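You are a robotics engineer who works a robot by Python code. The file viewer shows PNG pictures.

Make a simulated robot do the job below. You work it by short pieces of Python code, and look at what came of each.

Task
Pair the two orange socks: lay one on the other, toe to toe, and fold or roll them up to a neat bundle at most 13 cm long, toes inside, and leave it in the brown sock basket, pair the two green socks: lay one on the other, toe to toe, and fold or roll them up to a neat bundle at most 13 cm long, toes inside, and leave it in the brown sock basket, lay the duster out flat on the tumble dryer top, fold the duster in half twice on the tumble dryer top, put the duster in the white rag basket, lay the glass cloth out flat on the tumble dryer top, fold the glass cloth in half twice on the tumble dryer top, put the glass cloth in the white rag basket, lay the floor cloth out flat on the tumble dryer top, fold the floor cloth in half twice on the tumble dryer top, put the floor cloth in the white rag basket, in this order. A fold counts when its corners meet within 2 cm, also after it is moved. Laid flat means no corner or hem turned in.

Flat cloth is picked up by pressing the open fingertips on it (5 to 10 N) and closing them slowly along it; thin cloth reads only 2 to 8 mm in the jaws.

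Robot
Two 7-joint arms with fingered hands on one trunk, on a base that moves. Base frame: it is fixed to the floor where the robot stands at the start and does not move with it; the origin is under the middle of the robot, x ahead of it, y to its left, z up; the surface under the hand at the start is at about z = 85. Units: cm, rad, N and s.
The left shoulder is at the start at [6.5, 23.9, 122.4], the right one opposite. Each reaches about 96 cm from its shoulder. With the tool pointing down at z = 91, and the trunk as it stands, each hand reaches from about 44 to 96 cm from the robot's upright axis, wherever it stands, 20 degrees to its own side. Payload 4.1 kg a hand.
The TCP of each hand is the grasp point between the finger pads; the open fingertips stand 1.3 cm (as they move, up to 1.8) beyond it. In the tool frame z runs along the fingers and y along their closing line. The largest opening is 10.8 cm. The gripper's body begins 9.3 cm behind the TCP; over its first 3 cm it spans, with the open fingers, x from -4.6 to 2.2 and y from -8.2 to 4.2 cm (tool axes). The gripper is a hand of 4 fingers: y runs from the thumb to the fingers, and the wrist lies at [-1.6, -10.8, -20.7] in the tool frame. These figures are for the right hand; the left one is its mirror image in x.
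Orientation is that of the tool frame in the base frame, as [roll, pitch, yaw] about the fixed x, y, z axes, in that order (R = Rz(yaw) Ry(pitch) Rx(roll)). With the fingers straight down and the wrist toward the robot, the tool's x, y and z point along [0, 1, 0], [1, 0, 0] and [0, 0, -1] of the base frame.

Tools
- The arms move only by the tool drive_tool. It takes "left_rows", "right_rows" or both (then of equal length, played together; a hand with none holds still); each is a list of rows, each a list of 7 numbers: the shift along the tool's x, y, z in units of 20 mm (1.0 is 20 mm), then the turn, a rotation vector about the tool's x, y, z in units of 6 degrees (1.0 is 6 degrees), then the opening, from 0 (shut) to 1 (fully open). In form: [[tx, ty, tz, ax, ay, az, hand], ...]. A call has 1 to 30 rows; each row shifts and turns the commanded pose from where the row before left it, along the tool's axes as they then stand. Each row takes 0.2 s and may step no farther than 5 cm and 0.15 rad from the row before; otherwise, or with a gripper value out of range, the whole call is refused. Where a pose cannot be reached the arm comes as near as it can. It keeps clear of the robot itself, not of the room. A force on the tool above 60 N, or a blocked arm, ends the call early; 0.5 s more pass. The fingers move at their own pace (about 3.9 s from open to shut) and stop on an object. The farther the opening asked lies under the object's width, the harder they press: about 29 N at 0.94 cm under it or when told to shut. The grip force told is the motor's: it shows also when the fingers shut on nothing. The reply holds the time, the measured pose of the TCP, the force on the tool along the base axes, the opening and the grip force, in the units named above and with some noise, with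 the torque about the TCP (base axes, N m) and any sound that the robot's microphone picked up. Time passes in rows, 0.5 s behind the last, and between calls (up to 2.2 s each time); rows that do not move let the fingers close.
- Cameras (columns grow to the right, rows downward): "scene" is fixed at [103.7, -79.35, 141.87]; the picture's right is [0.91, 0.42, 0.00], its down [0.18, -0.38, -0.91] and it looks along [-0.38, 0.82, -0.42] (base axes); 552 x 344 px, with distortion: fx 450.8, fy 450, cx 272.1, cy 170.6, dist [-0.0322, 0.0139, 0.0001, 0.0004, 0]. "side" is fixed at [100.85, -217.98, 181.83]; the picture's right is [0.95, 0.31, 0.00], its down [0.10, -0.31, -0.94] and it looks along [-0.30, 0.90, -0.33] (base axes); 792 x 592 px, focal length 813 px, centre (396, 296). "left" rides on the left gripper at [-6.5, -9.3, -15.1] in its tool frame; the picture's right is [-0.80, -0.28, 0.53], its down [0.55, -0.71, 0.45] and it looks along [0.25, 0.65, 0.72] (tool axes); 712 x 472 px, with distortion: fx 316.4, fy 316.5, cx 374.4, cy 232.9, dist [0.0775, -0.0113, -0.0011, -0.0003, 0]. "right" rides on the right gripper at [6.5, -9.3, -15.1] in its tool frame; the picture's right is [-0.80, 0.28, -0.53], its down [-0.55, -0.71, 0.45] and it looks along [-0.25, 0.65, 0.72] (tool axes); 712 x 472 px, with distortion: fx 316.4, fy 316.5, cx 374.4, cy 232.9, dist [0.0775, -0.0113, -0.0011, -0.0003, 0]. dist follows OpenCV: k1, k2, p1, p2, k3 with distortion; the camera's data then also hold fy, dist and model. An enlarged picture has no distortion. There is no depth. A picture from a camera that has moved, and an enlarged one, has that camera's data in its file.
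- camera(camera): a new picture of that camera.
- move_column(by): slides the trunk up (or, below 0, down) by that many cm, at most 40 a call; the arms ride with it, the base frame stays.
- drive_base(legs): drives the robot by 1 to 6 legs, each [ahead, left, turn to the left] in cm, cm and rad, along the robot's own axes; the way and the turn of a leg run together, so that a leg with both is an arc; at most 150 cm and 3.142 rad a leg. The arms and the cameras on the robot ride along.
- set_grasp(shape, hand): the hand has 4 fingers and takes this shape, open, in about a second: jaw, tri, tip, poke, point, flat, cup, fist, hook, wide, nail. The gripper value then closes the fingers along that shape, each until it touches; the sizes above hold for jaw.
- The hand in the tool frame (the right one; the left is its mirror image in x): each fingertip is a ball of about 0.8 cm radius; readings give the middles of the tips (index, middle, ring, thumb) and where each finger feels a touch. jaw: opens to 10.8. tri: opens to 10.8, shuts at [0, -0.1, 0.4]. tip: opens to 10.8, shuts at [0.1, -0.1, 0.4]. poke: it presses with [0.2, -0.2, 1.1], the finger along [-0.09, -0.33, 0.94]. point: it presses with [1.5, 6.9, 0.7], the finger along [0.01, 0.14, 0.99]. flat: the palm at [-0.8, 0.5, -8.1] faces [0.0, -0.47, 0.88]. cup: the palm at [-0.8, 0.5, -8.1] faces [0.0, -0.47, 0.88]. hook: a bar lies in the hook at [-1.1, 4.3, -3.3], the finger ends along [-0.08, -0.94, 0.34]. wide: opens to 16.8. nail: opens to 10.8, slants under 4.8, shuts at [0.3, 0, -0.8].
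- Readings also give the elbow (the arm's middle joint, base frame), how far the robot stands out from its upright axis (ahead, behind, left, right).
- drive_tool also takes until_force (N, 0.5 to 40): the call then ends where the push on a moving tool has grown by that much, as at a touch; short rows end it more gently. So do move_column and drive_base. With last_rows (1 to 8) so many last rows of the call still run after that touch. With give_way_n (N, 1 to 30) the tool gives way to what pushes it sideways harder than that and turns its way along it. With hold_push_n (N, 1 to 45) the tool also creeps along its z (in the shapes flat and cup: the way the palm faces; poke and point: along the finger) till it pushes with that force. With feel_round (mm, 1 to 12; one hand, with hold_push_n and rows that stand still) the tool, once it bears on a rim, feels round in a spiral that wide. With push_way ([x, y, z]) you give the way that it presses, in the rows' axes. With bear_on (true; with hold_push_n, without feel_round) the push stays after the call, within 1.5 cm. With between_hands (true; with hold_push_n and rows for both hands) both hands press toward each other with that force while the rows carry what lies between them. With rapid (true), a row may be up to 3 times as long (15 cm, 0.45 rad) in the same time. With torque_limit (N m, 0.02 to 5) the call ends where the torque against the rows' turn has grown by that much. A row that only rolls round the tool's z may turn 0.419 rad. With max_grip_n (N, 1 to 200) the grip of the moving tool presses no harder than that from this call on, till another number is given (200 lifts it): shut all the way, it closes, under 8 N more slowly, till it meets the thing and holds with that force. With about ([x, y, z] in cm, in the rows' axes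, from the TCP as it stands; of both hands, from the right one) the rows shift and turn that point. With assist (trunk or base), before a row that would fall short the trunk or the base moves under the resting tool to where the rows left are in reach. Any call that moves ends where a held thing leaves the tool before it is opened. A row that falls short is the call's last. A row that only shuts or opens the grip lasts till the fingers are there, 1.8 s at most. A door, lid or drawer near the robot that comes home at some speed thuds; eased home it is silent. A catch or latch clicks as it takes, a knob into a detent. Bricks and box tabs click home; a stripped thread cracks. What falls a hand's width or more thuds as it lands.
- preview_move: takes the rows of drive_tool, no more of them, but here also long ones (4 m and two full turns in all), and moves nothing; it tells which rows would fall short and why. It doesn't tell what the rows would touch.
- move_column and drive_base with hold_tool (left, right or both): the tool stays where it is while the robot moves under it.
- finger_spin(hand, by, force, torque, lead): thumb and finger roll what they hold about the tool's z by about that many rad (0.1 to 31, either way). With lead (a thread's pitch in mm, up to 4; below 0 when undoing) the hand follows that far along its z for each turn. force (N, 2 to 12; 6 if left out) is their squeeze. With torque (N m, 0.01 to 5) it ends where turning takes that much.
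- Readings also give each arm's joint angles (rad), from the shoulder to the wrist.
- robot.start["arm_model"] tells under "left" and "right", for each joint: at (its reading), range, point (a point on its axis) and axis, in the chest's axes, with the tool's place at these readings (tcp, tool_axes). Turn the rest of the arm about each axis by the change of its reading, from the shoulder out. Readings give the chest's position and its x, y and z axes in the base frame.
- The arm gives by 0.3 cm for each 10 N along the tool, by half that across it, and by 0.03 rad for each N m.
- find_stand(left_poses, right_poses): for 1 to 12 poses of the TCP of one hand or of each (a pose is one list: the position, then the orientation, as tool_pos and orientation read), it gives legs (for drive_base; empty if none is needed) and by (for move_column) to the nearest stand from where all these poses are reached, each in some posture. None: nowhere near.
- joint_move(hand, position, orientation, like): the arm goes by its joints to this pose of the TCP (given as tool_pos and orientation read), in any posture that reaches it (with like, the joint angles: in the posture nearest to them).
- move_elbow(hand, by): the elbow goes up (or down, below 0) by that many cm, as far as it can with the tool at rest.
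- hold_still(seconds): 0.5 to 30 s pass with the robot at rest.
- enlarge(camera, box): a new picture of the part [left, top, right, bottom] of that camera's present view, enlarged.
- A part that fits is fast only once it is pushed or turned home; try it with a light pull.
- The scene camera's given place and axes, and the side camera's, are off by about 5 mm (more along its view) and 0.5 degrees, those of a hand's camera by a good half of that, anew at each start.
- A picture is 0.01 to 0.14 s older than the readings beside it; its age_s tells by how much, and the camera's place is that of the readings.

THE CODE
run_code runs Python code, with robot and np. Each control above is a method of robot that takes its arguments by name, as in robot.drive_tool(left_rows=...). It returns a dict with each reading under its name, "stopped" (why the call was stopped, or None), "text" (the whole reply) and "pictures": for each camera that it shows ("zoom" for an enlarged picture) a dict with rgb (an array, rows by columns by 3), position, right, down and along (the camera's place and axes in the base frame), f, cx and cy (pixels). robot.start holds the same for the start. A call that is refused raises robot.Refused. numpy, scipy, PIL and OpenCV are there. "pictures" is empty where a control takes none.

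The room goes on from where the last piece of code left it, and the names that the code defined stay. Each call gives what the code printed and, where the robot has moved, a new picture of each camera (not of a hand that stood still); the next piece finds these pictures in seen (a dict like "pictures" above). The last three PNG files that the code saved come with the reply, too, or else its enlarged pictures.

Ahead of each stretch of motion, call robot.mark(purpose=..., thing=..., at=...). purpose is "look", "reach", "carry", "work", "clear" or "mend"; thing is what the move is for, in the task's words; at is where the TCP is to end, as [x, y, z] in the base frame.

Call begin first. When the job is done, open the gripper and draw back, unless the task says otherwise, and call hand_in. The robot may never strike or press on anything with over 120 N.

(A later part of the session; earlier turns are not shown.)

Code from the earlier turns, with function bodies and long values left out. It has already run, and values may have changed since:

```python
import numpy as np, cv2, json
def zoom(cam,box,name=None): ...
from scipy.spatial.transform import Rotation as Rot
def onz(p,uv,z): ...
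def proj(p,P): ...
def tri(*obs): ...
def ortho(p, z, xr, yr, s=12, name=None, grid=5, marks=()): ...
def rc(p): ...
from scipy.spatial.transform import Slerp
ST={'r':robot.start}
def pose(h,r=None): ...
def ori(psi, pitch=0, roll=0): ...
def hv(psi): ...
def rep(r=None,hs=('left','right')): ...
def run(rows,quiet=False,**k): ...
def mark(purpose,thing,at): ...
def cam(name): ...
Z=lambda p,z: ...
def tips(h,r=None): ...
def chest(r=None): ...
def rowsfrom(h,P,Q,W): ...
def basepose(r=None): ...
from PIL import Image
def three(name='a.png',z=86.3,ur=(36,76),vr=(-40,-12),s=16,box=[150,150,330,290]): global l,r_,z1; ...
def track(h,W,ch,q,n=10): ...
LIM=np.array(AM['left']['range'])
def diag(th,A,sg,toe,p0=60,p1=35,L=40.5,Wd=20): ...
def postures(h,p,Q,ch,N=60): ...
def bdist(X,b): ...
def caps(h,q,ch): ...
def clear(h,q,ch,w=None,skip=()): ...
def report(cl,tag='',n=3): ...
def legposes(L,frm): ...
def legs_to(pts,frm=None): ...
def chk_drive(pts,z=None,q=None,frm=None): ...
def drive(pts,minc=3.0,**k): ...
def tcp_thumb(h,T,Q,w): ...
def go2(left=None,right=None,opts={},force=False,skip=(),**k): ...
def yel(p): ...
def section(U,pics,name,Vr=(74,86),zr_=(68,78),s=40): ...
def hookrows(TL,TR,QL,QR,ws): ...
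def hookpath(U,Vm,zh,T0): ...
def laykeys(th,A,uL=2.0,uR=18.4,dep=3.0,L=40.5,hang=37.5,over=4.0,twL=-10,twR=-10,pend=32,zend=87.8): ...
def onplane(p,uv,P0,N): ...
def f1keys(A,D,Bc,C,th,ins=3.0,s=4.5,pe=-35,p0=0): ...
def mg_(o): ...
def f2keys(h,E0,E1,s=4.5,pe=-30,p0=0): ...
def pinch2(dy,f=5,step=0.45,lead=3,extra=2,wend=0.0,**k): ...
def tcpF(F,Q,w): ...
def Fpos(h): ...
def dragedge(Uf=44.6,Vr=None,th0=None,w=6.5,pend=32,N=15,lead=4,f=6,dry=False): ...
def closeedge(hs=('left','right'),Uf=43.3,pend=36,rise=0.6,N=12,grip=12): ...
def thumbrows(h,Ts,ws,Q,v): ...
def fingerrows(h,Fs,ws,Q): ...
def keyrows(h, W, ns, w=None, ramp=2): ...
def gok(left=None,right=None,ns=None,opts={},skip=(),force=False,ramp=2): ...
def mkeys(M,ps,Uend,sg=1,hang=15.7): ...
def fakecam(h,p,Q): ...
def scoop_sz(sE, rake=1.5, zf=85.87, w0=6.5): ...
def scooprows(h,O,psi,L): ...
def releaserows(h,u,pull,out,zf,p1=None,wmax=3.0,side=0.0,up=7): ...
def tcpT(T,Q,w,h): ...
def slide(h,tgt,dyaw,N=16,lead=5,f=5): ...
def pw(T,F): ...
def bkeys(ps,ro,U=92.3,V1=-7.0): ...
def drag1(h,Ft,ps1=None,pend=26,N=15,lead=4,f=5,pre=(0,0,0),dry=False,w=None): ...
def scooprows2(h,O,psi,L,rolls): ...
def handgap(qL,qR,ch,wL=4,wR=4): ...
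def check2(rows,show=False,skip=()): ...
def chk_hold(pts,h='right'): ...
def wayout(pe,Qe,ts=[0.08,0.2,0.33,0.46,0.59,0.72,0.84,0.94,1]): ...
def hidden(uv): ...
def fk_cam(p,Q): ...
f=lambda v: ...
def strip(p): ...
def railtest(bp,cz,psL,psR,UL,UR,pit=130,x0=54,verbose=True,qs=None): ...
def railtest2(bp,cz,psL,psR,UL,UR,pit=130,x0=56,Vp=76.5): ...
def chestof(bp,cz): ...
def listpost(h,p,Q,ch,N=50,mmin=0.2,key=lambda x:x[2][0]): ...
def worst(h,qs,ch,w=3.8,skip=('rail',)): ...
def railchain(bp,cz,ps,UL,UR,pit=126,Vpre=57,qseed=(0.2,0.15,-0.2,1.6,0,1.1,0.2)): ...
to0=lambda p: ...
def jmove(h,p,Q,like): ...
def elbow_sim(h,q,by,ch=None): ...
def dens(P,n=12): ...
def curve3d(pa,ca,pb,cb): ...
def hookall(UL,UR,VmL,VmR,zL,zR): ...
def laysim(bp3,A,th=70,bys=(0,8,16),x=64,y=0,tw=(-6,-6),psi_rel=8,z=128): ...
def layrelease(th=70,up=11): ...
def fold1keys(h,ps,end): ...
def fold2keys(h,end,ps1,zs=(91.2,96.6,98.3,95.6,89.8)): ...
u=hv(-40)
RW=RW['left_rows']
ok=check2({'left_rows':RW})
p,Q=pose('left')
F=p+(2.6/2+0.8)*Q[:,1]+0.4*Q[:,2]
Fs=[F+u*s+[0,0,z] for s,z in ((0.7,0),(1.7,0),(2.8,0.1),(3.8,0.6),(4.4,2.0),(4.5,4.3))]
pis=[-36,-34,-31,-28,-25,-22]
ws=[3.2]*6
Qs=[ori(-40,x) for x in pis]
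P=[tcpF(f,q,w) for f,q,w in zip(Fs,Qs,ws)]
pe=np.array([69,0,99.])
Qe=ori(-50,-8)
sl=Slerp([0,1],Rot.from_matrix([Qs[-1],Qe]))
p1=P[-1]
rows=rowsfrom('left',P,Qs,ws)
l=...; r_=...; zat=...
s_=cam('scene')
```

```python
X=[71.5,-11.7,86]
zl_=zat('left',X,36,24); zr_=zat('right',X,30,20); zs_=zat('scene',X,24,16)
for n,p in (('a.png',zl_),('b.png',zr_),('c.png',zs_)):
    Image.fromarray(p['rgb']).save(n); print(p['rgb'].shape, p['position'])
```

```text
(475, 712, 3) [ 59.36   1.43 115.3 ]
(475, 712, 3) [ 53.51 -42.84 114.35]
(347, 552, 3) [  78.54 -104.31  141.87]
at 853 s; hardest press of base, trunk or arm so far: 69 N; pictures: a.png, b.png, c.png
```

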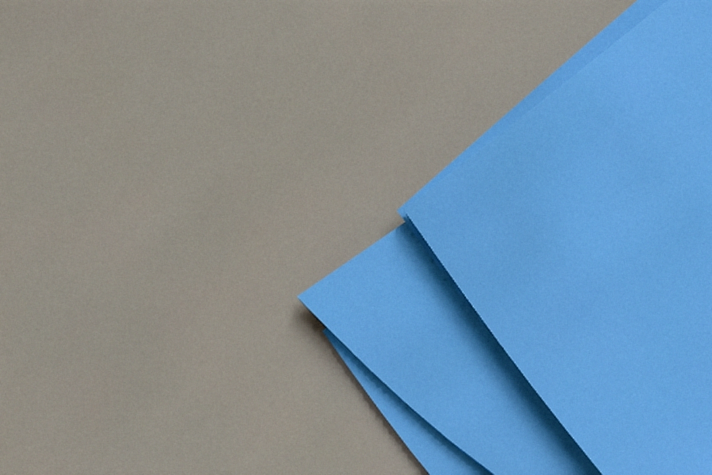

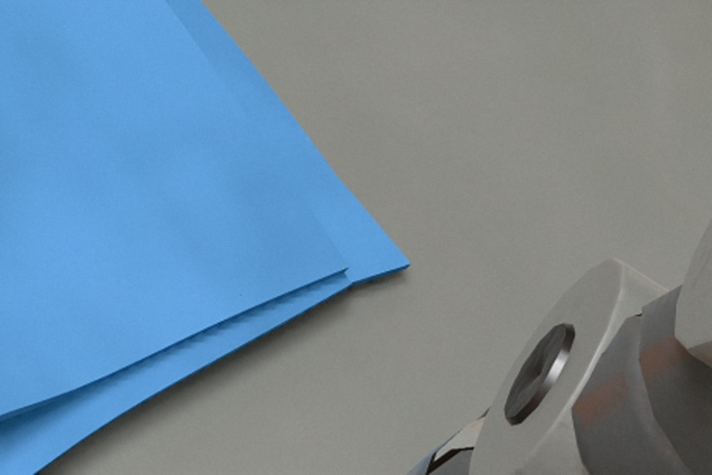

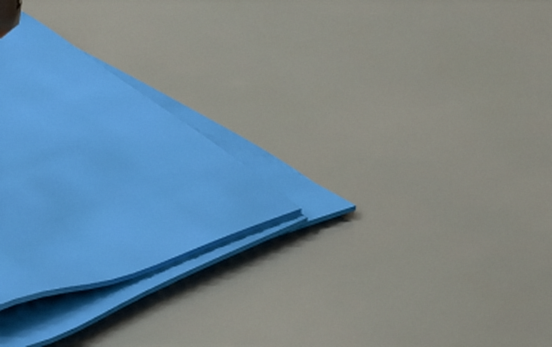

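```python
c4,e4=tri((zl_,(399,210)),(zr_,(346,268))); c3,e3=tri((zl_,(402,217)),(zr_,(351,281))); c2_,e2=tri((zl_,(298,297)),(zr_,(410,265)))
print(c4,e4,c3,e3,c2_,e2)
c4s,e=tri((zl_,(399,210)),(zr_,(346,268)),(zs_,(301,209))); c2s,e2=tri((zl_,(298,297)),(zr_,(410,265)),(zs_,(355,207))); print(c4s,e,c2s,e2)
c1=onz(zl_,(323,330),c2_[2]-0.5); print('bottom',c1, onz(zl_,(323,330),85.1))
for a in (c4,c3): print(np.linalg.norm(a-c2_),np.linalg.norm(a-c1))
```

```text
[ 71.31 -12.14  85.83] [0.04, 0.04] [ 71.41 -12.15  85.66] [0.11, 0.11] [ 72.43 -11.25  85.48] [0.07, 0.07]
[ 71.59 -12.11  85.56] [0.25, 0.24, 0.35] [ 72.73 -11.22  85.19] [0.28, 0.24, 0.35]
bottom [ 72.2  -11.06  84.98] [ 72.15 -11.01  85.1 ]
1.46811772605445 1.6374756070776308
1.3769080083299083 1.5182219457241513
at 853 s; hardest press of base, trunk or arm so far: 69 N; pictures: none, as the robot has not moved
```

```python
el=hv(-41); es=hv(49); C=np.array([72.43,-11.25,85.0]); T_=np.array([71.35,-12.14,85.0])
print(np.array(ST['r']['left_fingertips']),np.array(ST['r']['right_fingertips']))
print(LIM.T)
tl=np.array(ST['r']['left_fingertips']); tr=np.array(ST['r']['right_fingertips'])
def fence(lean,Pi):
    # index and thumb both on the hem line, hand leaning to the free side
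    a=tl[0]-tl[3]; a/=np.linalg.norm(a); zt=np.array([0,0,1.]); zt-=a*(a@zt); zt/=np.linalg.norm(zt)
    A=np.array([a,zt,np.cross(a,zt)]).T
    zw=-np.cos(np.radians(lean))*np.array([0,0,1.])-np.sin(np.radians(lean))*es
    W=np.array([el,zw,np.cross(el,zw)]).T; Q=W@A.T
    return Pi-Q@tl[0],Q
ch=chest(); qL0=np.array(ST['r']['left_joint angles']); qR0=np.array(ST['r']['right_joint angles'])
Pi=Z(C-0.8*el+0.15*es,85.85); Pt=Z(T_-2.6*el-0.9*es,86.2)
for lean in (20,30,40):
    p,Q=fence(lean,Pi); oL=track('left',[(p,Q)],ch,qL0,n=10); print('lean',lean,np.round(mg_(oL),2),oL[-1][0],oL[-1][1][3].round(0),worst('left',[oL[-1][0]],ch,w=3),(tl@Q.T+p).round(2).tolist())
    for psi in (110,125,139,150):
        for ro in (0,-10):
            Qr=ori(psi,5,ro); pr=Pt+1.1*hv(35)-Qr@tr[3]; oR=track('right',[(pr,Qr)],ch,qR0,n=10)
            print('    psi',psi,ro,np.round(mg_(oR),2),oR[-1][0],oR[-1][1][3].round(0),'gap %.1f'%handgap(oL[-1][0],oR[-1][0],ch,3,10.5))
```

```text
[[-0.89  2.33  0.42]
 [ 1.    2.38  0.46]
 [ 2.79  2.38  0.02]
 [ 0.16 -2.37  0.26]] [[ 0.87  6.11  0.43]
 [-1.05  6.04  0.35]
 [-2.76  6.06  0.15]
 [-0.74 -6.01  0.17]]
[[-1.15 -0.4  -2.57  0.03 -2.86 -2.01 -3.  ]
 [ 2.97  2.57  2.57  2.51  2.86  2.01  3.  ]]
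lean 20 [0.   0.63 4.  ] [ 0.82  0.87 -1.29  1.58  0.9  -0.52  0.92] [ 44.  27. 118.] [('machines', 6.0), ('baskets', 6.7)] [[71.92, -10.61, 85.85], [72.78, -9.07, 85.17], [73.65, -7.46, 84.97], [68.29, -7.45, 85.85]]
    psi 110 0 [5.35 0.32 2.  ] [ 1.06 -0.04 -0.95  0.86  1.54 -1.28 -1.3 ] [ 37. -34. 114.] gap -0.5
    psi 110 -10 [0.42 0.17 2.  ] [ 1.26 -0.23 -0.87  0.29  1.68 -1.16 -1.75] [ 39. -26. 121.] gap -2.4
    psi 125 0 [5.84 0.27 2.  ] [ 0.72  0.29 -1.03  1.83  1.41 -1.45 -0.98] [ 28. -47. 106.] gap 11.3
    psi 125 -10 [10.78  0.22  2.  ] [ 1.18 -0.18 -0.84  0.44  1.57 -1.35 -1.86] [ 38. -28. 118.] gap 0.8
    psi 139 0 [6.81 0.15 4.  ] [ 0.98  0.08 -0.96  1.2   1.53 -1.56 -1.5 ] [ 36. -39. 112.] gap 2.1
    psi 139 -10 [5.27 0.   4.  ] [ 1.36 -0.32 -0.83  0.03  1.66 -1.52 -2.25] [ 38. -21. 123.] gap -0.4
    psi 150 0 [12.87  0.    4.  ] [ 0.66  0.59 -1.07  2.37  1.57 -1.75 -1.  ] [ 23. -58. 108.] gap 25.8
    psi 150 -10 [5.9  0.24 4.  ] [ 0.82  0.24 -0.97  1.61  1.5  -1.63 -1.53] [ 32. -46. 109.] gap 8.6
lean 30 [0.   0.64 4.  ] [ 0.88  0.88 -1.32  1.5   1.34 -0.42  0.65] [ 45.  27. 119.] [('machines', 5.0), ('baskets', 5.3)] [[71.92, -10.61, 85.85], [72.69, -9.18, 84.88], [73.52, -7.61, 84.37], [68.29, -7.45, 85.85]]
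    psi 110 0 [5.35 0.32 2.  ] [ 1.06 -0.04 -0.95  0.86  1.54 -1.28 -1.3 ] [ 37. -34. 114.] gap 1.0
    psi 110 -10 [0.42 0.17 2.  ] [ 1.26 -0.23 -0.87  0.29  1.68 -1.16 -1.75] [ 39. -26. 121.] gap -0.7
    psi 125 0 [5.84 0.27 2.  ] [ 0.72  0.29 -1.03  1.83  1.41 -1.45 -0.98] [ 28. -47. 106.] gap 14.2
    psi 125 -10 [10.78  0.22  2.  ] [ 1.18 -0.18 -0.84  0.44  1.57 -1.35 -1.86] [ 38. -28. 118.] gap 2.1
    psi 139 0 [6.81 0.15 4.  ] [ 0.98  0.08 -0.96  1.2   1.53 -1.56 -1.5 ] [ 36. -39. 112.] gap 5.0
    psi 139 -10 [5.27 0.   4.  ] [ 1.36 -0.32 -0.83  0.03  1.66 -1.52 -2.25] [ 38. -21. 123.] gap 1.9
    psi 150 0 [12.87  0.    4.  ] [ 0.66  0.59 -1.07  2.37  1.57 -1.75 -1.  ] [ 23. -58. 108.] gap 28.6
    psi 150 -10 [5.9  0.24 4.  ] [ 0.82  0.24 -0.97  1.61  1.5  -1.63 -1.53] [ 32. -46. 109.] gap 11.3
lean 40 [0.   0.65 4.  ] [ 0.85  0.84 -1.2   1.36  1.83 -0.5   0.22] [ 45.  26. 118.] [('machines', 3.8), ('baskets', 4.1)] [[71.92, -10.61, 85.85], [72.56, -9.33, 84.62], [73.31, -7.84, 83.82], [68.29, -7.45, 85.85]]
    psi 110 0 [5.35 0.32 2.  ] [ 1.06 -0.04 -0.95  0.86  1.54 -1.28 -1.3 ] [ 37. -34. 114.] gap 2.8
    psi 110 -10 [0.42 0.17 2.  ] [ 1.26 -0.23 -0.87  0.29  1.68 -1.16 -1.75] [ 39. -26. 121.] gap 1.0
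    psi 125 0 [5.84 0.27 2.  ] [ 0.72  0.29 -1.03  1.83  1.41 -1.45 -0.98] [ 28. -47. 106.] gap 17.2
    psi 125 -10 [10.78  0.22  2.  ] [ 1.18 -0.18 -0.84  0.44  1.57 -1.35 -1.86] [ 38. -28. 118.] gap 3.2
    psi 139 0 [6.81 0.15 4.  ] [ 0.98  0.08 -0.96  1.2   1.53 -1.56 -1.5 ] [ 36. -39. 112.] gap 7.9
    psi 139 -10 [5.27 0.   4.  ] [ 1.36 -0.32 -0.83  0.03  1.66 -1.52 -2.25] [ 38. -21. 123.] gap 4.2
    psi 150 0 [12.87  0.    4.  ] [ 0.66  0.59 -1.07  2.37  1.57 -1.75 -1.  ] [ 23. -58. 108.] gap 31.5
    psi 150 -10 [5.9  0.24 4.  ] [ 0.82  0.24 -0.97  1.61  1.5  -1.63 -1.53] [ 32. -46. 109.] gap 14.2
at 853 s; hardest press of base, trunk or arm so far: 69 N; pictures: none, as the robot has not moved
```

```python
def tipsloc(h,w):
    sx=1 if h=='right' else -1; y=w/2+0.83
    return np.array([[0.88*sx,y,0.42],[-1.0*sx,y,0.42],[-2.78*sx,y,0.1],[-0.07*sx*w,-y,0.26]])
Pf=Z(C-2.3*el+0.35*es,85.8); Pp=Z(C-3.1*el-2.3*es,86.2)
for psi,pi,ro,w in ((-41,20,-30,5),(-50,20,-30,5),(-50,25,-35,5),(-30,20,-30,5)):
    Q=ori(psi,pi,ro); t=tipsloc('left',w); p=Pf-Q@t[3]; oL=track('left',[(p,Q)],ch,qL0,n=10)
    Qr=ori(49,-2,4.4); pr=Pp+1.2*es-Qr@tr[1]; oR=track('right',[(pr,Qr)],ch,qR0,n=10)
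    tw=t@Q.T+p
    print(psi,pi,ro,np.round(mg_(oL),2),oL[-1][0],oL[-1][1][3].round(0),worst('left',[oL[-1][0]],ch,w=w),'tips l,s,z',np.c_[(tw-C)@el,(tw-C)@es,tw[:,2]].round(1).tolist())
    print('   R',np.round(mg_(oR),2),oR[-1][0],oR[-1][1][3].round(0),'gap %.1f'%handgap(oL[-1][0],oR[-1][0],ch,w,10.5))
tw=tr@Qr.T+pr; print(np.c_[(tw-C)@el,(tw-C)@es,tw[:,2]].round(2))
qR1=oR[-1][0]
for dz in (0,-6,-12):
  c_=(ch[0]+[0,0,dz],ch[1])
  for psi in (110,120,130,139):
    Qr=ori(psi,1.4); pr=np.array([61.5,-9.5,86.6]); q=track('right',[pose('right')],c_,qR0,n=6)[-1][0]; oR=track('right',[(pr,Qr)],c_,q,n=12); print(dz,psi,np.round(mg_(oR),2),oR[-1][0],oR[-1][1][3].round(0))
```

```text
-41 20 -30 [0.   0.64 4.  ] [ 0.72  0.77 -0.95  1.33  1.99 -0.4  -0.49] [ 43.  26. 114.] [('baskets', 4.4), ('machines', 5.5)] tips l,s,z [[3.8, -0.8, 88.5], [4.1, 0.8, 87.6], [4.3, 2.5, 87.1], [-2.3, 0.4, 85.8]]
   R [0.   0.67 2.  ] [ 0.95  0.26 -1.19  1.35  0.96 -0.87  0.15] [ 35. -46. 112.] gap -0.9
-50 20 -30 [0.   0.65 4.  ] [ 0.75  0.71 -0.87  1.17  2.13 -0.65 -0.74] [ 44.  23. 114.] [('baskets', 3.7), ('machines', 5.5)] tips l,s,z [[3.5, -1.7, 88.5], [4.1, -0.2, 87.6], [4.6, 1.5, 87.1], [-2.3, 0.4, 85.8]]
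   R [0.   0.67 2.  ] [ 0.95  0.26 -1.19  1.35  0.96 -0.87  0.15] [ 35. -46. 112.] gap -0.8
-50 25 -35 [0.   0.61 5.  ] [ 0.72  0.64 -0.73  1.02  2.25 -0.81 -0.93] [ 44.  22. 112.] [('baskets', 3.3), ('machines', 4.8)] tips l,s,z [[3.2, -1.6, 89.1], [3.9, -0.2, 88.2], [4.5, 1.4, 87.5], [-2.3, 0.4, 85.8]]
   R [0.   0.67 2.  ] [ 0.95  0.26 -1.19  1.35  0.96 -0.87  0.15] [ 35. -46. 112.] gap -0.5
-30 20 -30 [0.   0.63 4.  ] [ 0.67  0.81 -1.14  1.45  0.91 -0.07  0.69] [ 41.  27. 113.] [('baskets', 5.4), ('machines', 5.5)] tips l,s,z [[3.9, 0.4, 88.5], [3.9, 2.0, 87.6], [3.8, 3.8, 87.1], [-2.3, 0.4, 85.8]]
   R [0.   0.67 2.  ] [ 0.95  0.26 -1.19  1.35  0.96 -0.87  0.15] [ 35. -46. 112.] gap -0.9
[[ -5.02  -1.03  86.27]
 [ -3.1   -1.1   86.2 ]
 [ -1.38  -1.08  86.27]
 [ -3.4  -13.14  86.82]]
0 110 [0.   0.45 2.  ] [ 1.13  0.04 -1.12  0.89  1.69 -1.21 -1.31] [ 39. -36. 117.]
0 120 [0.   0.34 2.  ] [ 1.19 -0.06 -1.09  0.64  1.74 -1.34 -1.57] [ 39. -32. 119.]
0 130 [1.47 0.23 2.  ] [ 1.23 -0.18 -0.97  0.43  1.64 -1.49 -1.8 ] [ 39. -27. 120.]
0 139 [8.68 0.18 2.  ] [ 1.2  -0.17 -0.98  0.5   1.57 -1.57 -1.87] [ 38. -28. 118.]
-6 110 [0.   0.53 2.  ] [ 1.17  0.13 -1.1   1.08  1.7  -1.24 -1.16] [ 39. -39. 113.]
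-6 120 [0.   0.46 2.  ] [ 1.22  0.06 -1.08  0.92  1.76 -1.36 -1.39] [ 40. -36. 114.]
-6 130 [0.   0.36 2.  ] [ 1.28 -0.04 -1.07  0.71  1.78 -1.49 -1.62] [ 40. -32. 116.]
-6 139 [0.24 0.21 2.  ] [ 1.35 -0.19 -0.98  0.39  1.7  -1.62 -1.89] [ 40. -26. 117.]
-12 110 [0.   0.59 2.  ] [ 1.23  0.19 -1.07  1.2   1.73 -1.28 -1.06] [ 40. -41. 110.]
-12 120 [0.   0.53 2.  ] [ 1.27  0.13 -1.05  1.06  1.79 -1.4  -1.27] [ 41. -39. 111.]
-12 130 [0.   0.46 2.  ] [ 1.32  0.06 -1.05  0.9   1.82 -1.52 -1.48] [ 41. -35. 112.]
-12 139 [0.   0.37 2.  ] [ 1.37 -0.03 -1.04  0.73  1.83 -1.63 -1.68] [ 41. -32. 113.]
at 853 s; hardest press of base, trunk or arm so far: 69 N; pictures: none, as the robot has not moved
```

```python
def handgap(qL,qR,ch,wL=4,wR=4):
    out=[]
    for h,q,w in (('left',qL,wL),('right',qR,wR)):
        X,rd,tc,R=caps(h,q,ch); sx=1 if h=='right' else -1; yk=min(w/2+3.2,5.6)
        F=np.array([tc+R@v for v in ([0.9*sx,w/2+.8,.3],[-1*sx,w/2+.8,.3],[-2.8*sx,w/2+.8,0],[0,-w/2-.8,.3],[0,yk,-5],[-2.6*sx,yk,-5],[0,-min(w/2+2.5,5.7),-4])])
        out.append((np.vstack([X[4:],F]),np.r_[rd[4:],[.8,.8,.8,.8,2.3,2.3,1.5]]))
    (A,ra),(Bb,rb)=out
    return (np.linalg.norm(A[:,None]-Bb[None],axis=2)-ra[:,None]-rb[None]).min()
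QfL=ori(-45,21,-32); tL=tipsloc('left',5); pfL=Pf-QfL@tL[3]
QpR=ori(49,-2,4.4); ppR=Pp-QpR@tr[1]
mark('reach','glass cloth',ppR)
pl0=pose('left')[0]; pr0=pose('right')[0]
r=go2(left=[(Z(pl0+(pfL+es*0.5-pl0)*0.7,92.5),ori(-47,12,-22),4.5),(pfL+es*0.4+[0,0,1.6],QfL,5)],right=[(Z(pr0+(ppR-pr0)*0.7,92.5),ori(56,0,3),10.6),(ppR-es*0.2+[0,0,1.6],QpR,10.6)],skip=('hands',))
for h in ('left','right'):
    tw=tips(h); print(h,np.c_[(tw-C)@el,(tw-C)@es,tw[:,2]].round(2).tolist())
X=[70.5,-11,86]
zl_=zat('left',X,90,60); zr_=zat('right',X,90,60); zs_=zat('scene',X,45,28)
for n,p in (('a.png',zl_),('b.png',zr_),('c.png',zs_)): Image.fromarray(p['rgb']).save(n)
```

```text
chk left n 9 margin 0.62(j4) err 0.00 elb [ 43.  25. 114.] q [ 0.73  0.76 -0.87  1.28  2.11 -0.55 -0.63]
  clear left baskets 4.8, machines 7.1, cup 9.3
 chk right n 9 margin 0.73(j2) err 0.00 elb [ 34. -48. 113.] q [ 0.94  0.33 -1.18  1.46  0.95 -0.9   0.2 ]
  clear right machines 9.6, sink 12.2, baskets 15.1
  hands apart 1.3 (row 8)
left p [ 73.13 -11.46  88.89] psi -45.1 z [-0.17 -0.59 -0.79] w 4.8 gf 0.0 F [0.11 1.53 0.2 ] elb [ 43.  25. 113.] q [ 0.72  0.75 -0.84  1.27  2.08 -0.57 -0.62]
right p [ 63.77 -14.92  88.4 ] psi 48.8 z [-0.08  0.02 -1.  ] w 10.39 gf 0.1 F [ 2.1  -2.14 -3.1 ] elb [ 34. -48. 113.] q [ 0.94  0.32 -1.18  1.46  0.93 -0.91  0.2 ]
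left [[3.51, -0.87, 90.15], [4.08, 0.63, 89.22], [4.49, 2.44, 88.64], [-2.29, 0.61, 87.33]]
right [[-5.01, -2.36, 87.8], [-3.09, -2.44, 87.75], [-1.37, -2.42, 87.82], [-3.43, -14.47, 88.41]]
at 855 s; hardest press of base, trunk or arm so far: 69 N; pictures: scene, right, left, side, a.png, b.png, c.png
```

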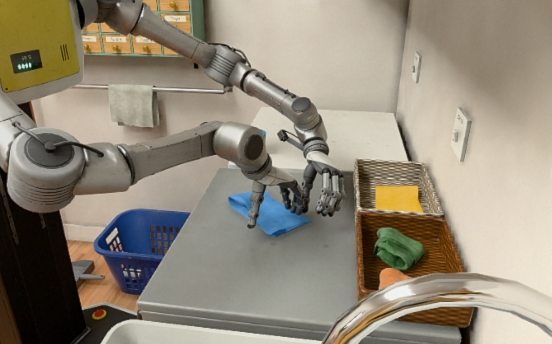

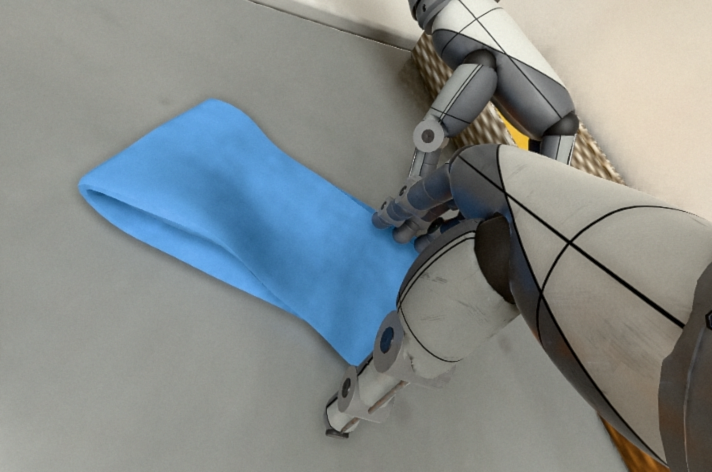

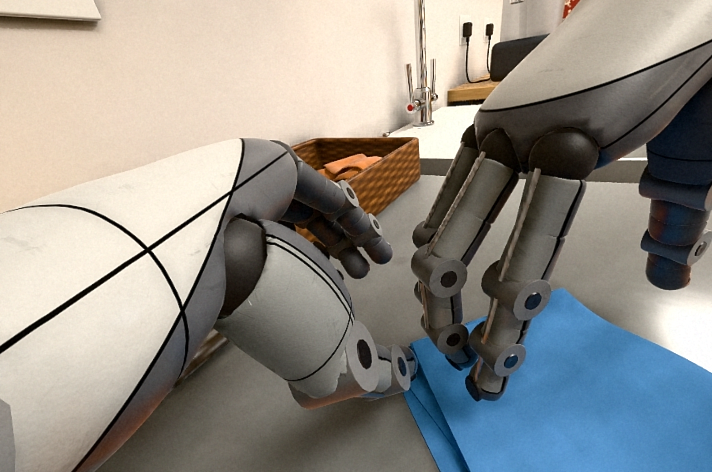

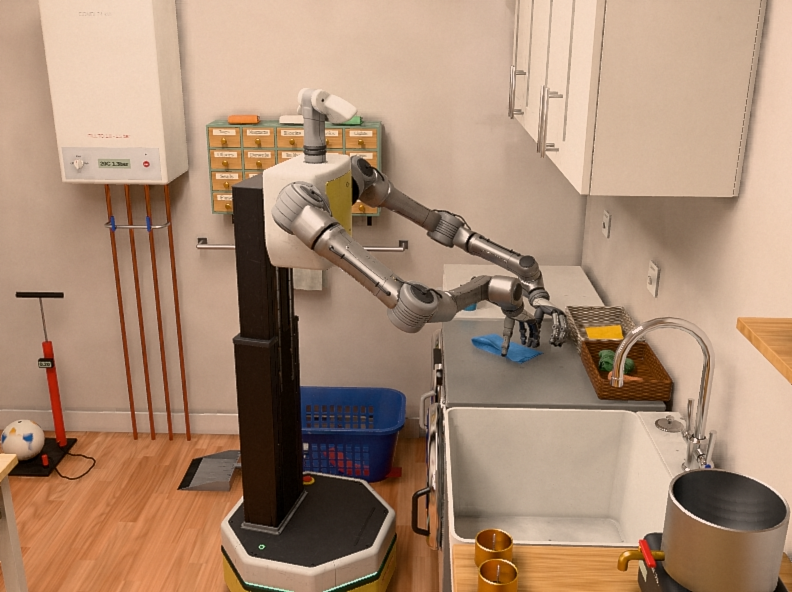

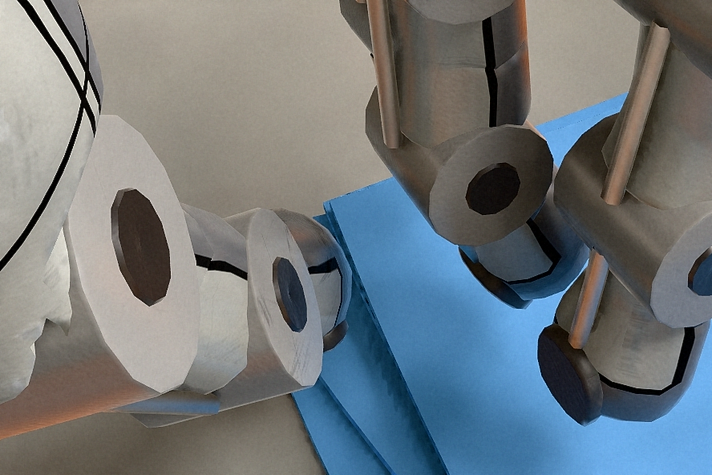

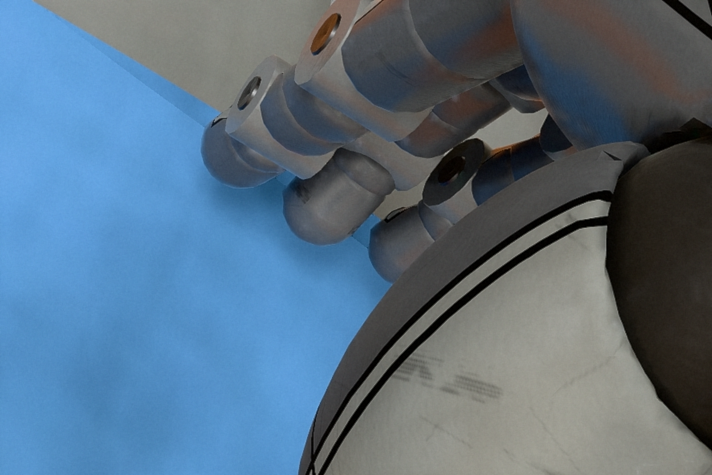

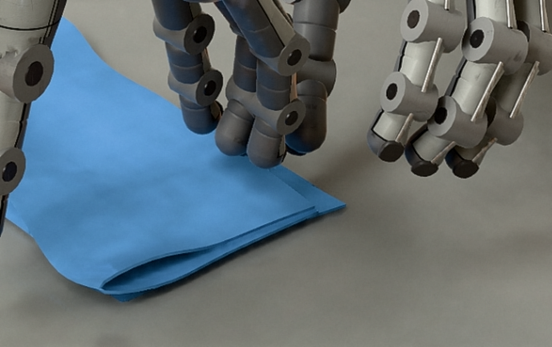

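```python
ls=lambda X: np.round([(X-C)@el,(X-C)@es,X[2]],2)
for nm,uv,z in (('L1',(292,395),85.15),('L1',(326,474),85.15),('L2',(320,380),85.35),('L2',(390,470),85.35),('L2 corner',(313,217),85.45),('top corner',(325,203),85.8),('top',(380,330),85.8),('top',(447,470),85.8)):
    print(nm,ls(onz(zl_,uv,z)))
print(proj(zl_,[tips('left')[3]]),proj(zl_,tips('right')[:3]))
```

```text
L1 [-2.84  0.57 85.15]
L1 [-4.04  0.62 85.15]
L2 [-2.93  0.18 85.35]
L2 [-4.44 -0.09 85.35]
L2 corner [-0.41 -0.87 85.45]
top corner [-0.54 -1.03 85.8 ]
top [-2.89 -0.77 85.8 ]
top [-4.98 -0.6  85.8 ]
[[259.77 253.14]] [[577.   308.23]
 [495.01 195.78]
 [428.84 108.19]]
at 855 s; hardest press of base, trunk or arm so far: 69 N; pictures: none, as the robot has not moved
```

```python
def tipmove(h,i,tgt):
    p,Q=pose(h); return p+np.array(tgt)-tips(h)[i],Q
pl,Ql=tipmove('left',3,Z(C-2.25*el+1.1*es,85.78)); pr,Qr=tipmove('right',1,Z(C-3.1*el-1.95*es,86.1))
pl0=pose('left')[0]; pr0=pose('right')[0]; ts=[0.3,0.65,0.9,1,1,1]
rows={**rowsfrom('left',[pl0+(pl-pl0)*t for t in ts],Ql,[5]*6),**rowsfrom('right',[pr0+(pr-pr0)*t for t in ts],Qr,[10.6]*6)}
mark('reach','glass cloth',pr)
r=run(rows)
for h in ('left','right'):
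    tw=tips(h); print(h,np.c_[(tw-C)@el,(tw-C)@es,tw[:,2]].round(2).tolist())
print([k for k in r.keys()])
print([l for l in r['text'].split('\n') if 'touch' in l.lower() or 'mean' in l.lower()])
zl_=zat('left',X,90,60); zs_=zat('scene',X,45,28)
for n,p in (('a.png',zl_),('c.png',zs_)): Image.fromarray(p['rgb']).save(n)
```

```text
left p [ 73.46 -11.09  87.6 ] psi -45.0 z [-0.17 -0.59 -0.79] w 4.96 gf 0.0 F [-3.53 -1.5   6.9 ] elb [ 43.  24. 113.] q [ 0.71  0.71 -0.81  1.2   2.09 -0.61 -0.67]
right p [ 64.11 -14.58  86.96] psi 48.7 z [-0.07  0.03 -1.  ] w 10.42 gf 0.0 F [-0.27 -2.83  1.6 ] elb [ 34. -47. 112.] q [ 0.93  0.3  -1.18  1.41  0.93 -0.88  0.18]
  > left_touch: [-, -, -, [0.88, -3.36, 1.18]]
left [[3.53, -0.38, 88.85], [4.09, 1.12, 87.92], [4.5, 2.94, 87.33], [-2.17, 1.06, 86.07]]
right [[-4.96, -1.87, 86.41], [-3.14, -2.04, 86.26], [-1.32, -1.94, 86.43], [-3.4, -13.99, 86.91]]
['stopped', 'text', 'time', 'left_tool_pos', 'left_orientation', 'left_contact_force', 'left_mean force', 'left_moment', 'left_width', 'left_grasp_force', 'left_shape', 'left_fingertips', 'left_touch', 'left_joint angles', 'left_elbow', 'right_tool_pos', 'right_orientation', 'right_contact_force', 'right_mean force', 'right_moment', 'right_width', 'right_grasp_force', 'right_shape', 'right_fingertips', 'right_joint angles', 'right_elbow', "left joints allow a turn about the tool's z of", "right joints allow a turn about the tool's z of", 'trunk travel left (down, up)', 'robot x, y, heading', 'stands out', 'chest position', 'chest axes', 'hardest press of base, trunk or arm so far', 'stops so far', 'pictures']
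['left_mean force: [-3.18, -1.78, 6.79]', 'left_touch: [-, -, -, [0.88, -3.36, 1.18]]', 'right_mean force: [0.9, -2.45, 1.21]']
at 857 s; hardest press of base, trunk or arm so far: 69 N; pictures: scene, right, left, side, a.png, c.png
```

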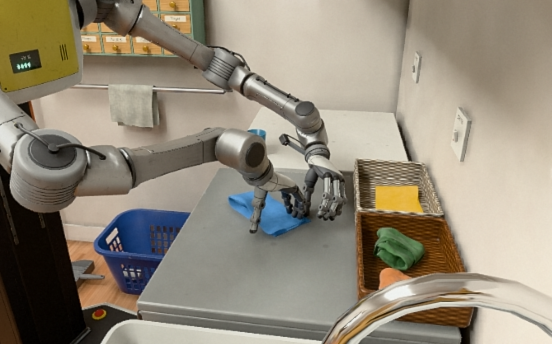

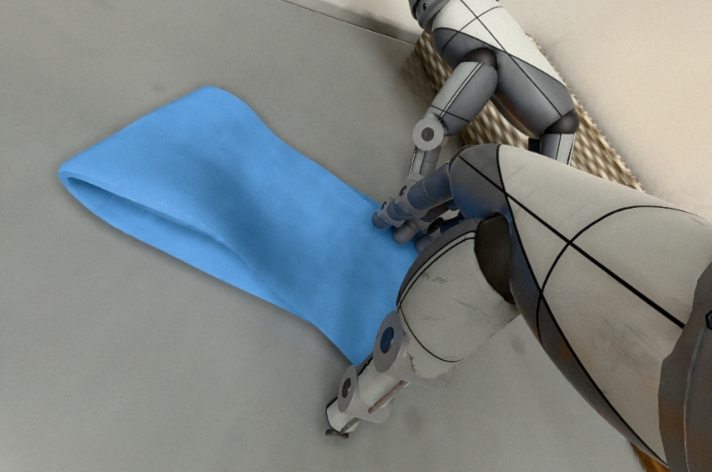

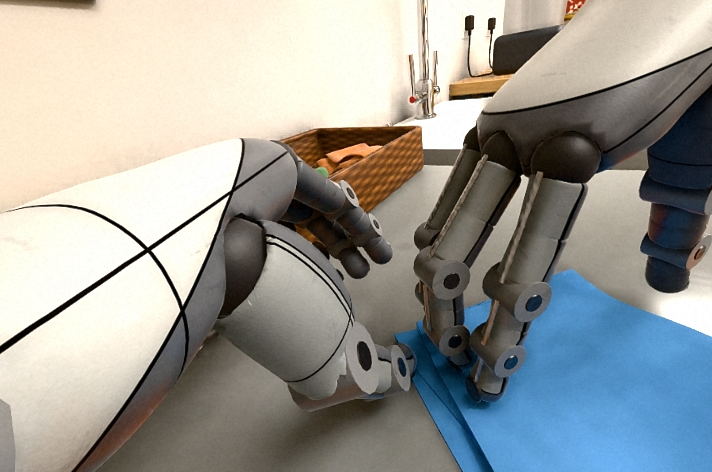

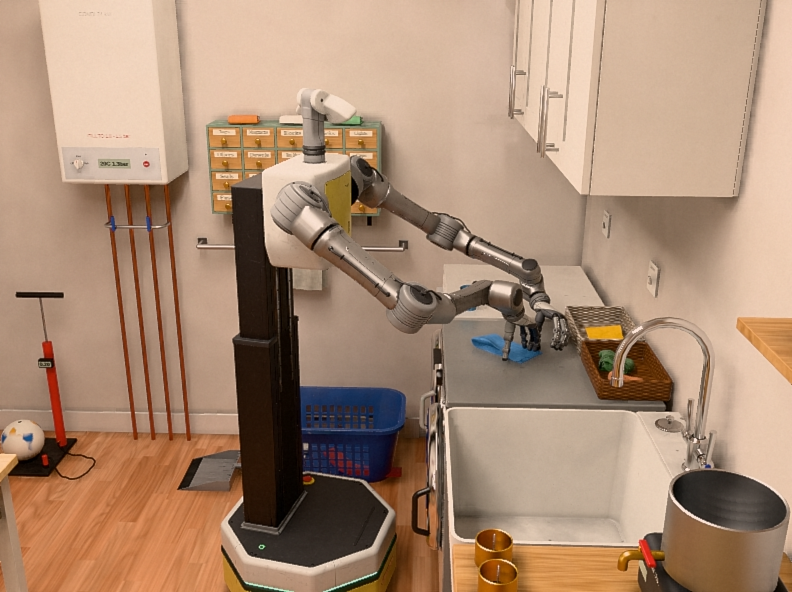

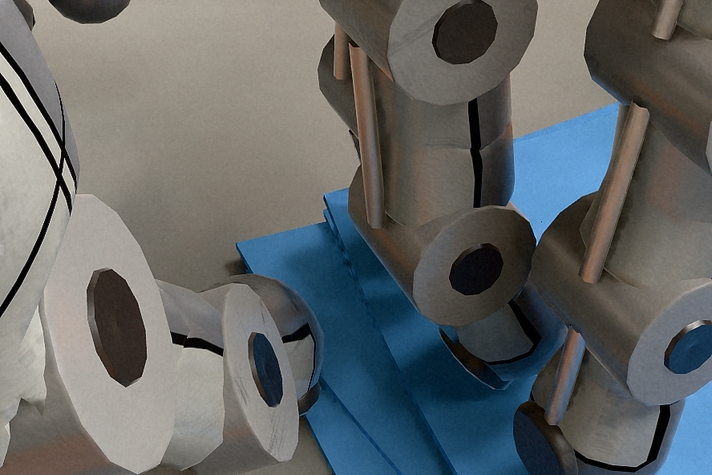

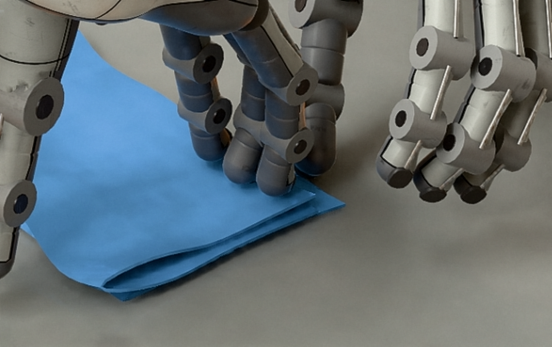

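```python
p,Q=pose('right'); d=1.4*es+0.35*el; dz=np.array([0,0,-0.16])
P=[p+dz]+[p+dz+d*t for t in (0.15,0.38,0.62,0.85,1,1,1)]
mark('work','glass cloth',P[-1])
r=run(rowsfrom('right',P,Q,[10.6]*len(P)))
for h in ('left','right'):
    tw=tips(h); print(h,np.c_[(tw-C)@el,(tw-C)@es,tw[:,2]].round(2).tolist())
print([l for l in r['text'].split('\n') if 'touch' in l.lower() or 'mean' in l.lower()])
zl_=zat('left',X,90,60); zs_=zat('scene',X,45,28)
for n,p in (('a.png',zl_),('c.png',zs_)): Image.fromarray(p['rgb']).save(n)
```

```text
right p [ 65.29 -13.79  86.89] psi 48.8 z [-0.07  0.03 -1.  ] w 10.42 gf 0.1 F [-0.38 -2.49  3.  ] elb [ 34. -45. 112.] q [ 0.95  0.26 -1.18  1.34  0.96 -0.86  0.15]
  > left_touch: [-, -, -, [0.91, -3.51, 1.21]]
left [[3.61, -0.37, 88.91], [4.18, 1.13, 87.99], [4.58, 2.95, 87.4], [-2.17, 1.06, 86.17]]
right [[-4.6, -0.5, 86.36], [-2.73, -0.52, 86.32], [-0.96, -0.56, 86.38], [-3.02, -12.62, 86.83]]
['left_mean force: [-0.5, -1.55, 6.88]', 'left_touch: [-, -, -, [0.91, -3.51, 1.21]]', 'right_mean force: [-0.38, -2.59, 3.58]']
at 859 s; hardest press of base, trunk or arm so far: 69 N; pictures: scene, right, side, a.png, c.png
```

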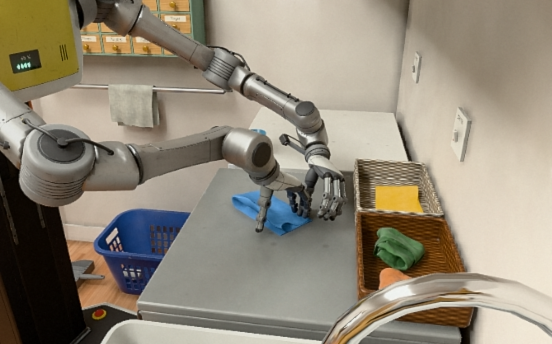

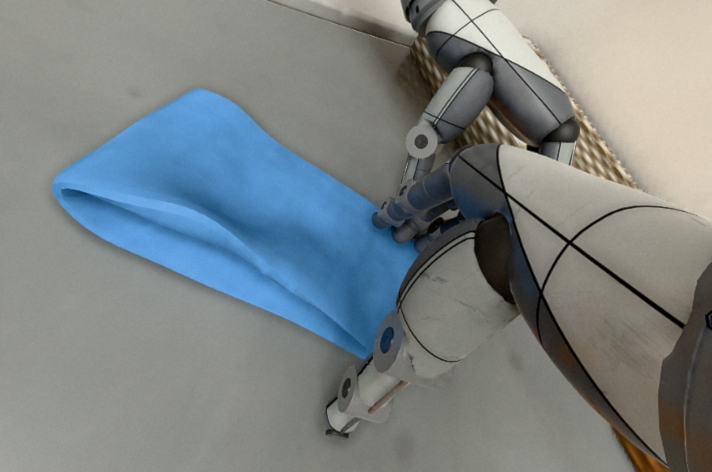

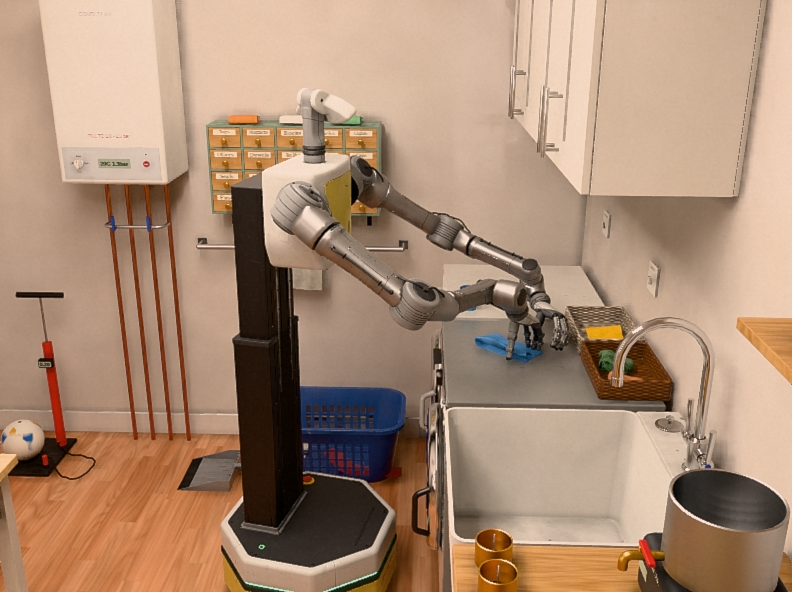

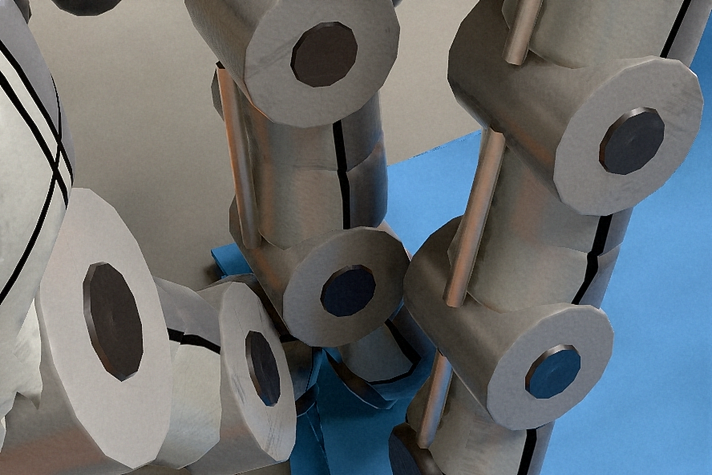

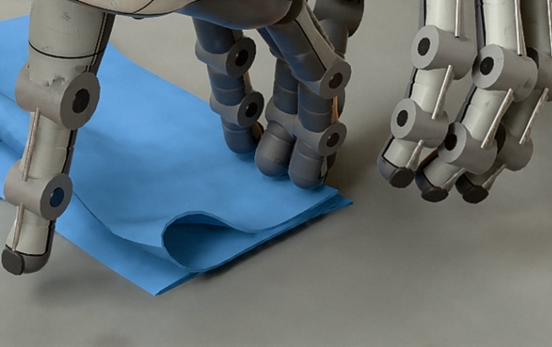

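```python
zs_=zat('scene',[71.8,-11.5,85.8],16,10); Image.fromarray(zs_['rgb']).resize((1104,694),Image.LANCZOS).save('a.png')
zd_=zat('side',[70,-13,85.8],30,22); Image.fromarray(zd_['rgb']).save('b.png')
```

```text
at 859 s; hardest press of base, trunk or arm so far: 69 N; pictures: a.png, b.png
```

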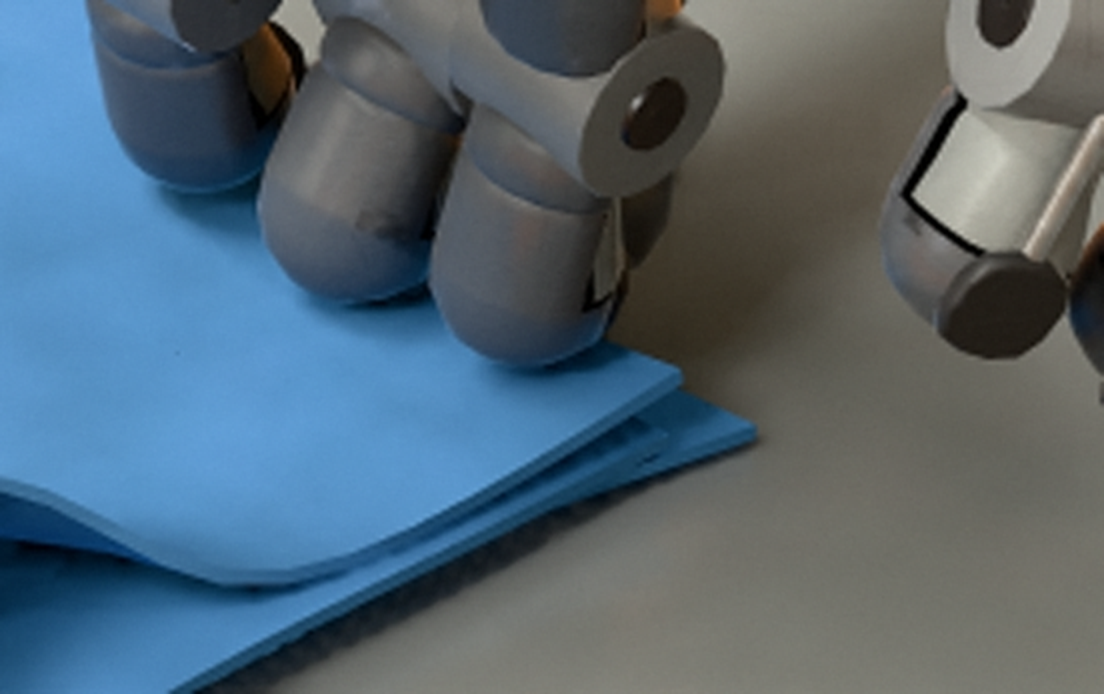

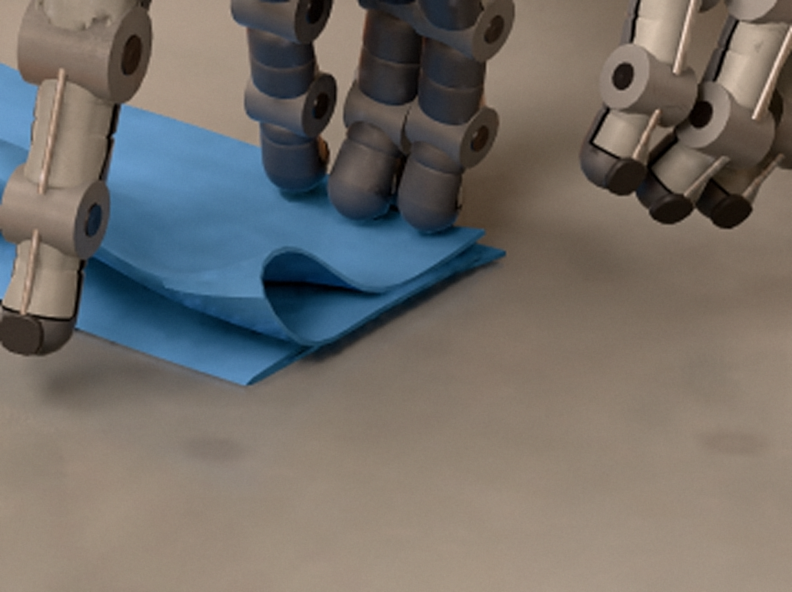

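```python
pl0,Ql0=pose('left'); pr0,Qr0=pose('right')
Lk=[(pl0+[0,0,0.6]+es*0.3,Ql0,5),(pl0+[0,0,3.5]+es*2.5,Ql0,4.5),((71,1,97),ori(-48,5,-15),4),((67,9,103),ori(-50,-4,0),3.8)]
Rk=[(pr0+[0,0,1.3],Qr0,10.6),(pr0+[-0.3,0,4.0],ori(54,-1,3),10.6),((62,-12.5,93),ori(85,1,0),10.6),((61,-11.5,92.5),ori(116,1.4,0),10.6)]
mark('clear','glass cloth',Rk[-1][0])
r=gok(left=Lk,right=Rk,ns=[2,2,5,5],skip=('hands',))
three('a.png',z=86.0,ur=(42,82),vr=(-28,8),s=14,box=[150,120,340,290])
X=[70.5,-13,86]
zl_=zat('left',X,90,60); zs_=zat('scene',X,45,28)
for n,p in (('b.png',zl_),('c.png',zs_)): Image.fromarray(p['rgb']).save(n)
```

```text
chk left n 16 margin 0.49(j4) err 0.00 elb [ 38.  40. 135.] q [ 1.04  1.43 -1.34  2.03  1.3  -0.65  0.29]
  clear left baskets 3.8, machines 5.7, cup 8.3
 chk right n 16 margin 0.57(j2) err 0.00 elb [ 39. -40. 120.] q [ 1.18  0.17 -1.12  1.09  1.76 -1.29 -1.28]
  clear right machines 8.2, baskets 13.2, sink 16.8
  hands apart -0.2 (row 0)
  step 2.8 cm 6.2 deg
left p [ 66.87   8.9  102.7 ] psi -49.7 z [-0.04  0.06 -1.  ] w 3.88 gf 0.0 F [-2.56 -0.63 -0.8 ] elb [ 38.  40. 135.] q [ 1.03  1.44 -1.33  2.04  1.26 -0.66  0.32]
right p [ 61.08 -11.44  92.26] psi 116.1 z [-0.02  0.02 -1.  ] w 10.43 gf 0.1 F [-0.04 -0.51 -2.7 ] elb [ 39. -40. 119.] q [ 1.18  0.16 -1.1   1.08  1.74 -1.32 -1.27]
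at 864 s; hardest press of base, trunk or arm so far: 69 N; pictures: scene, right, left, side, a.png, b.png, c.png
```

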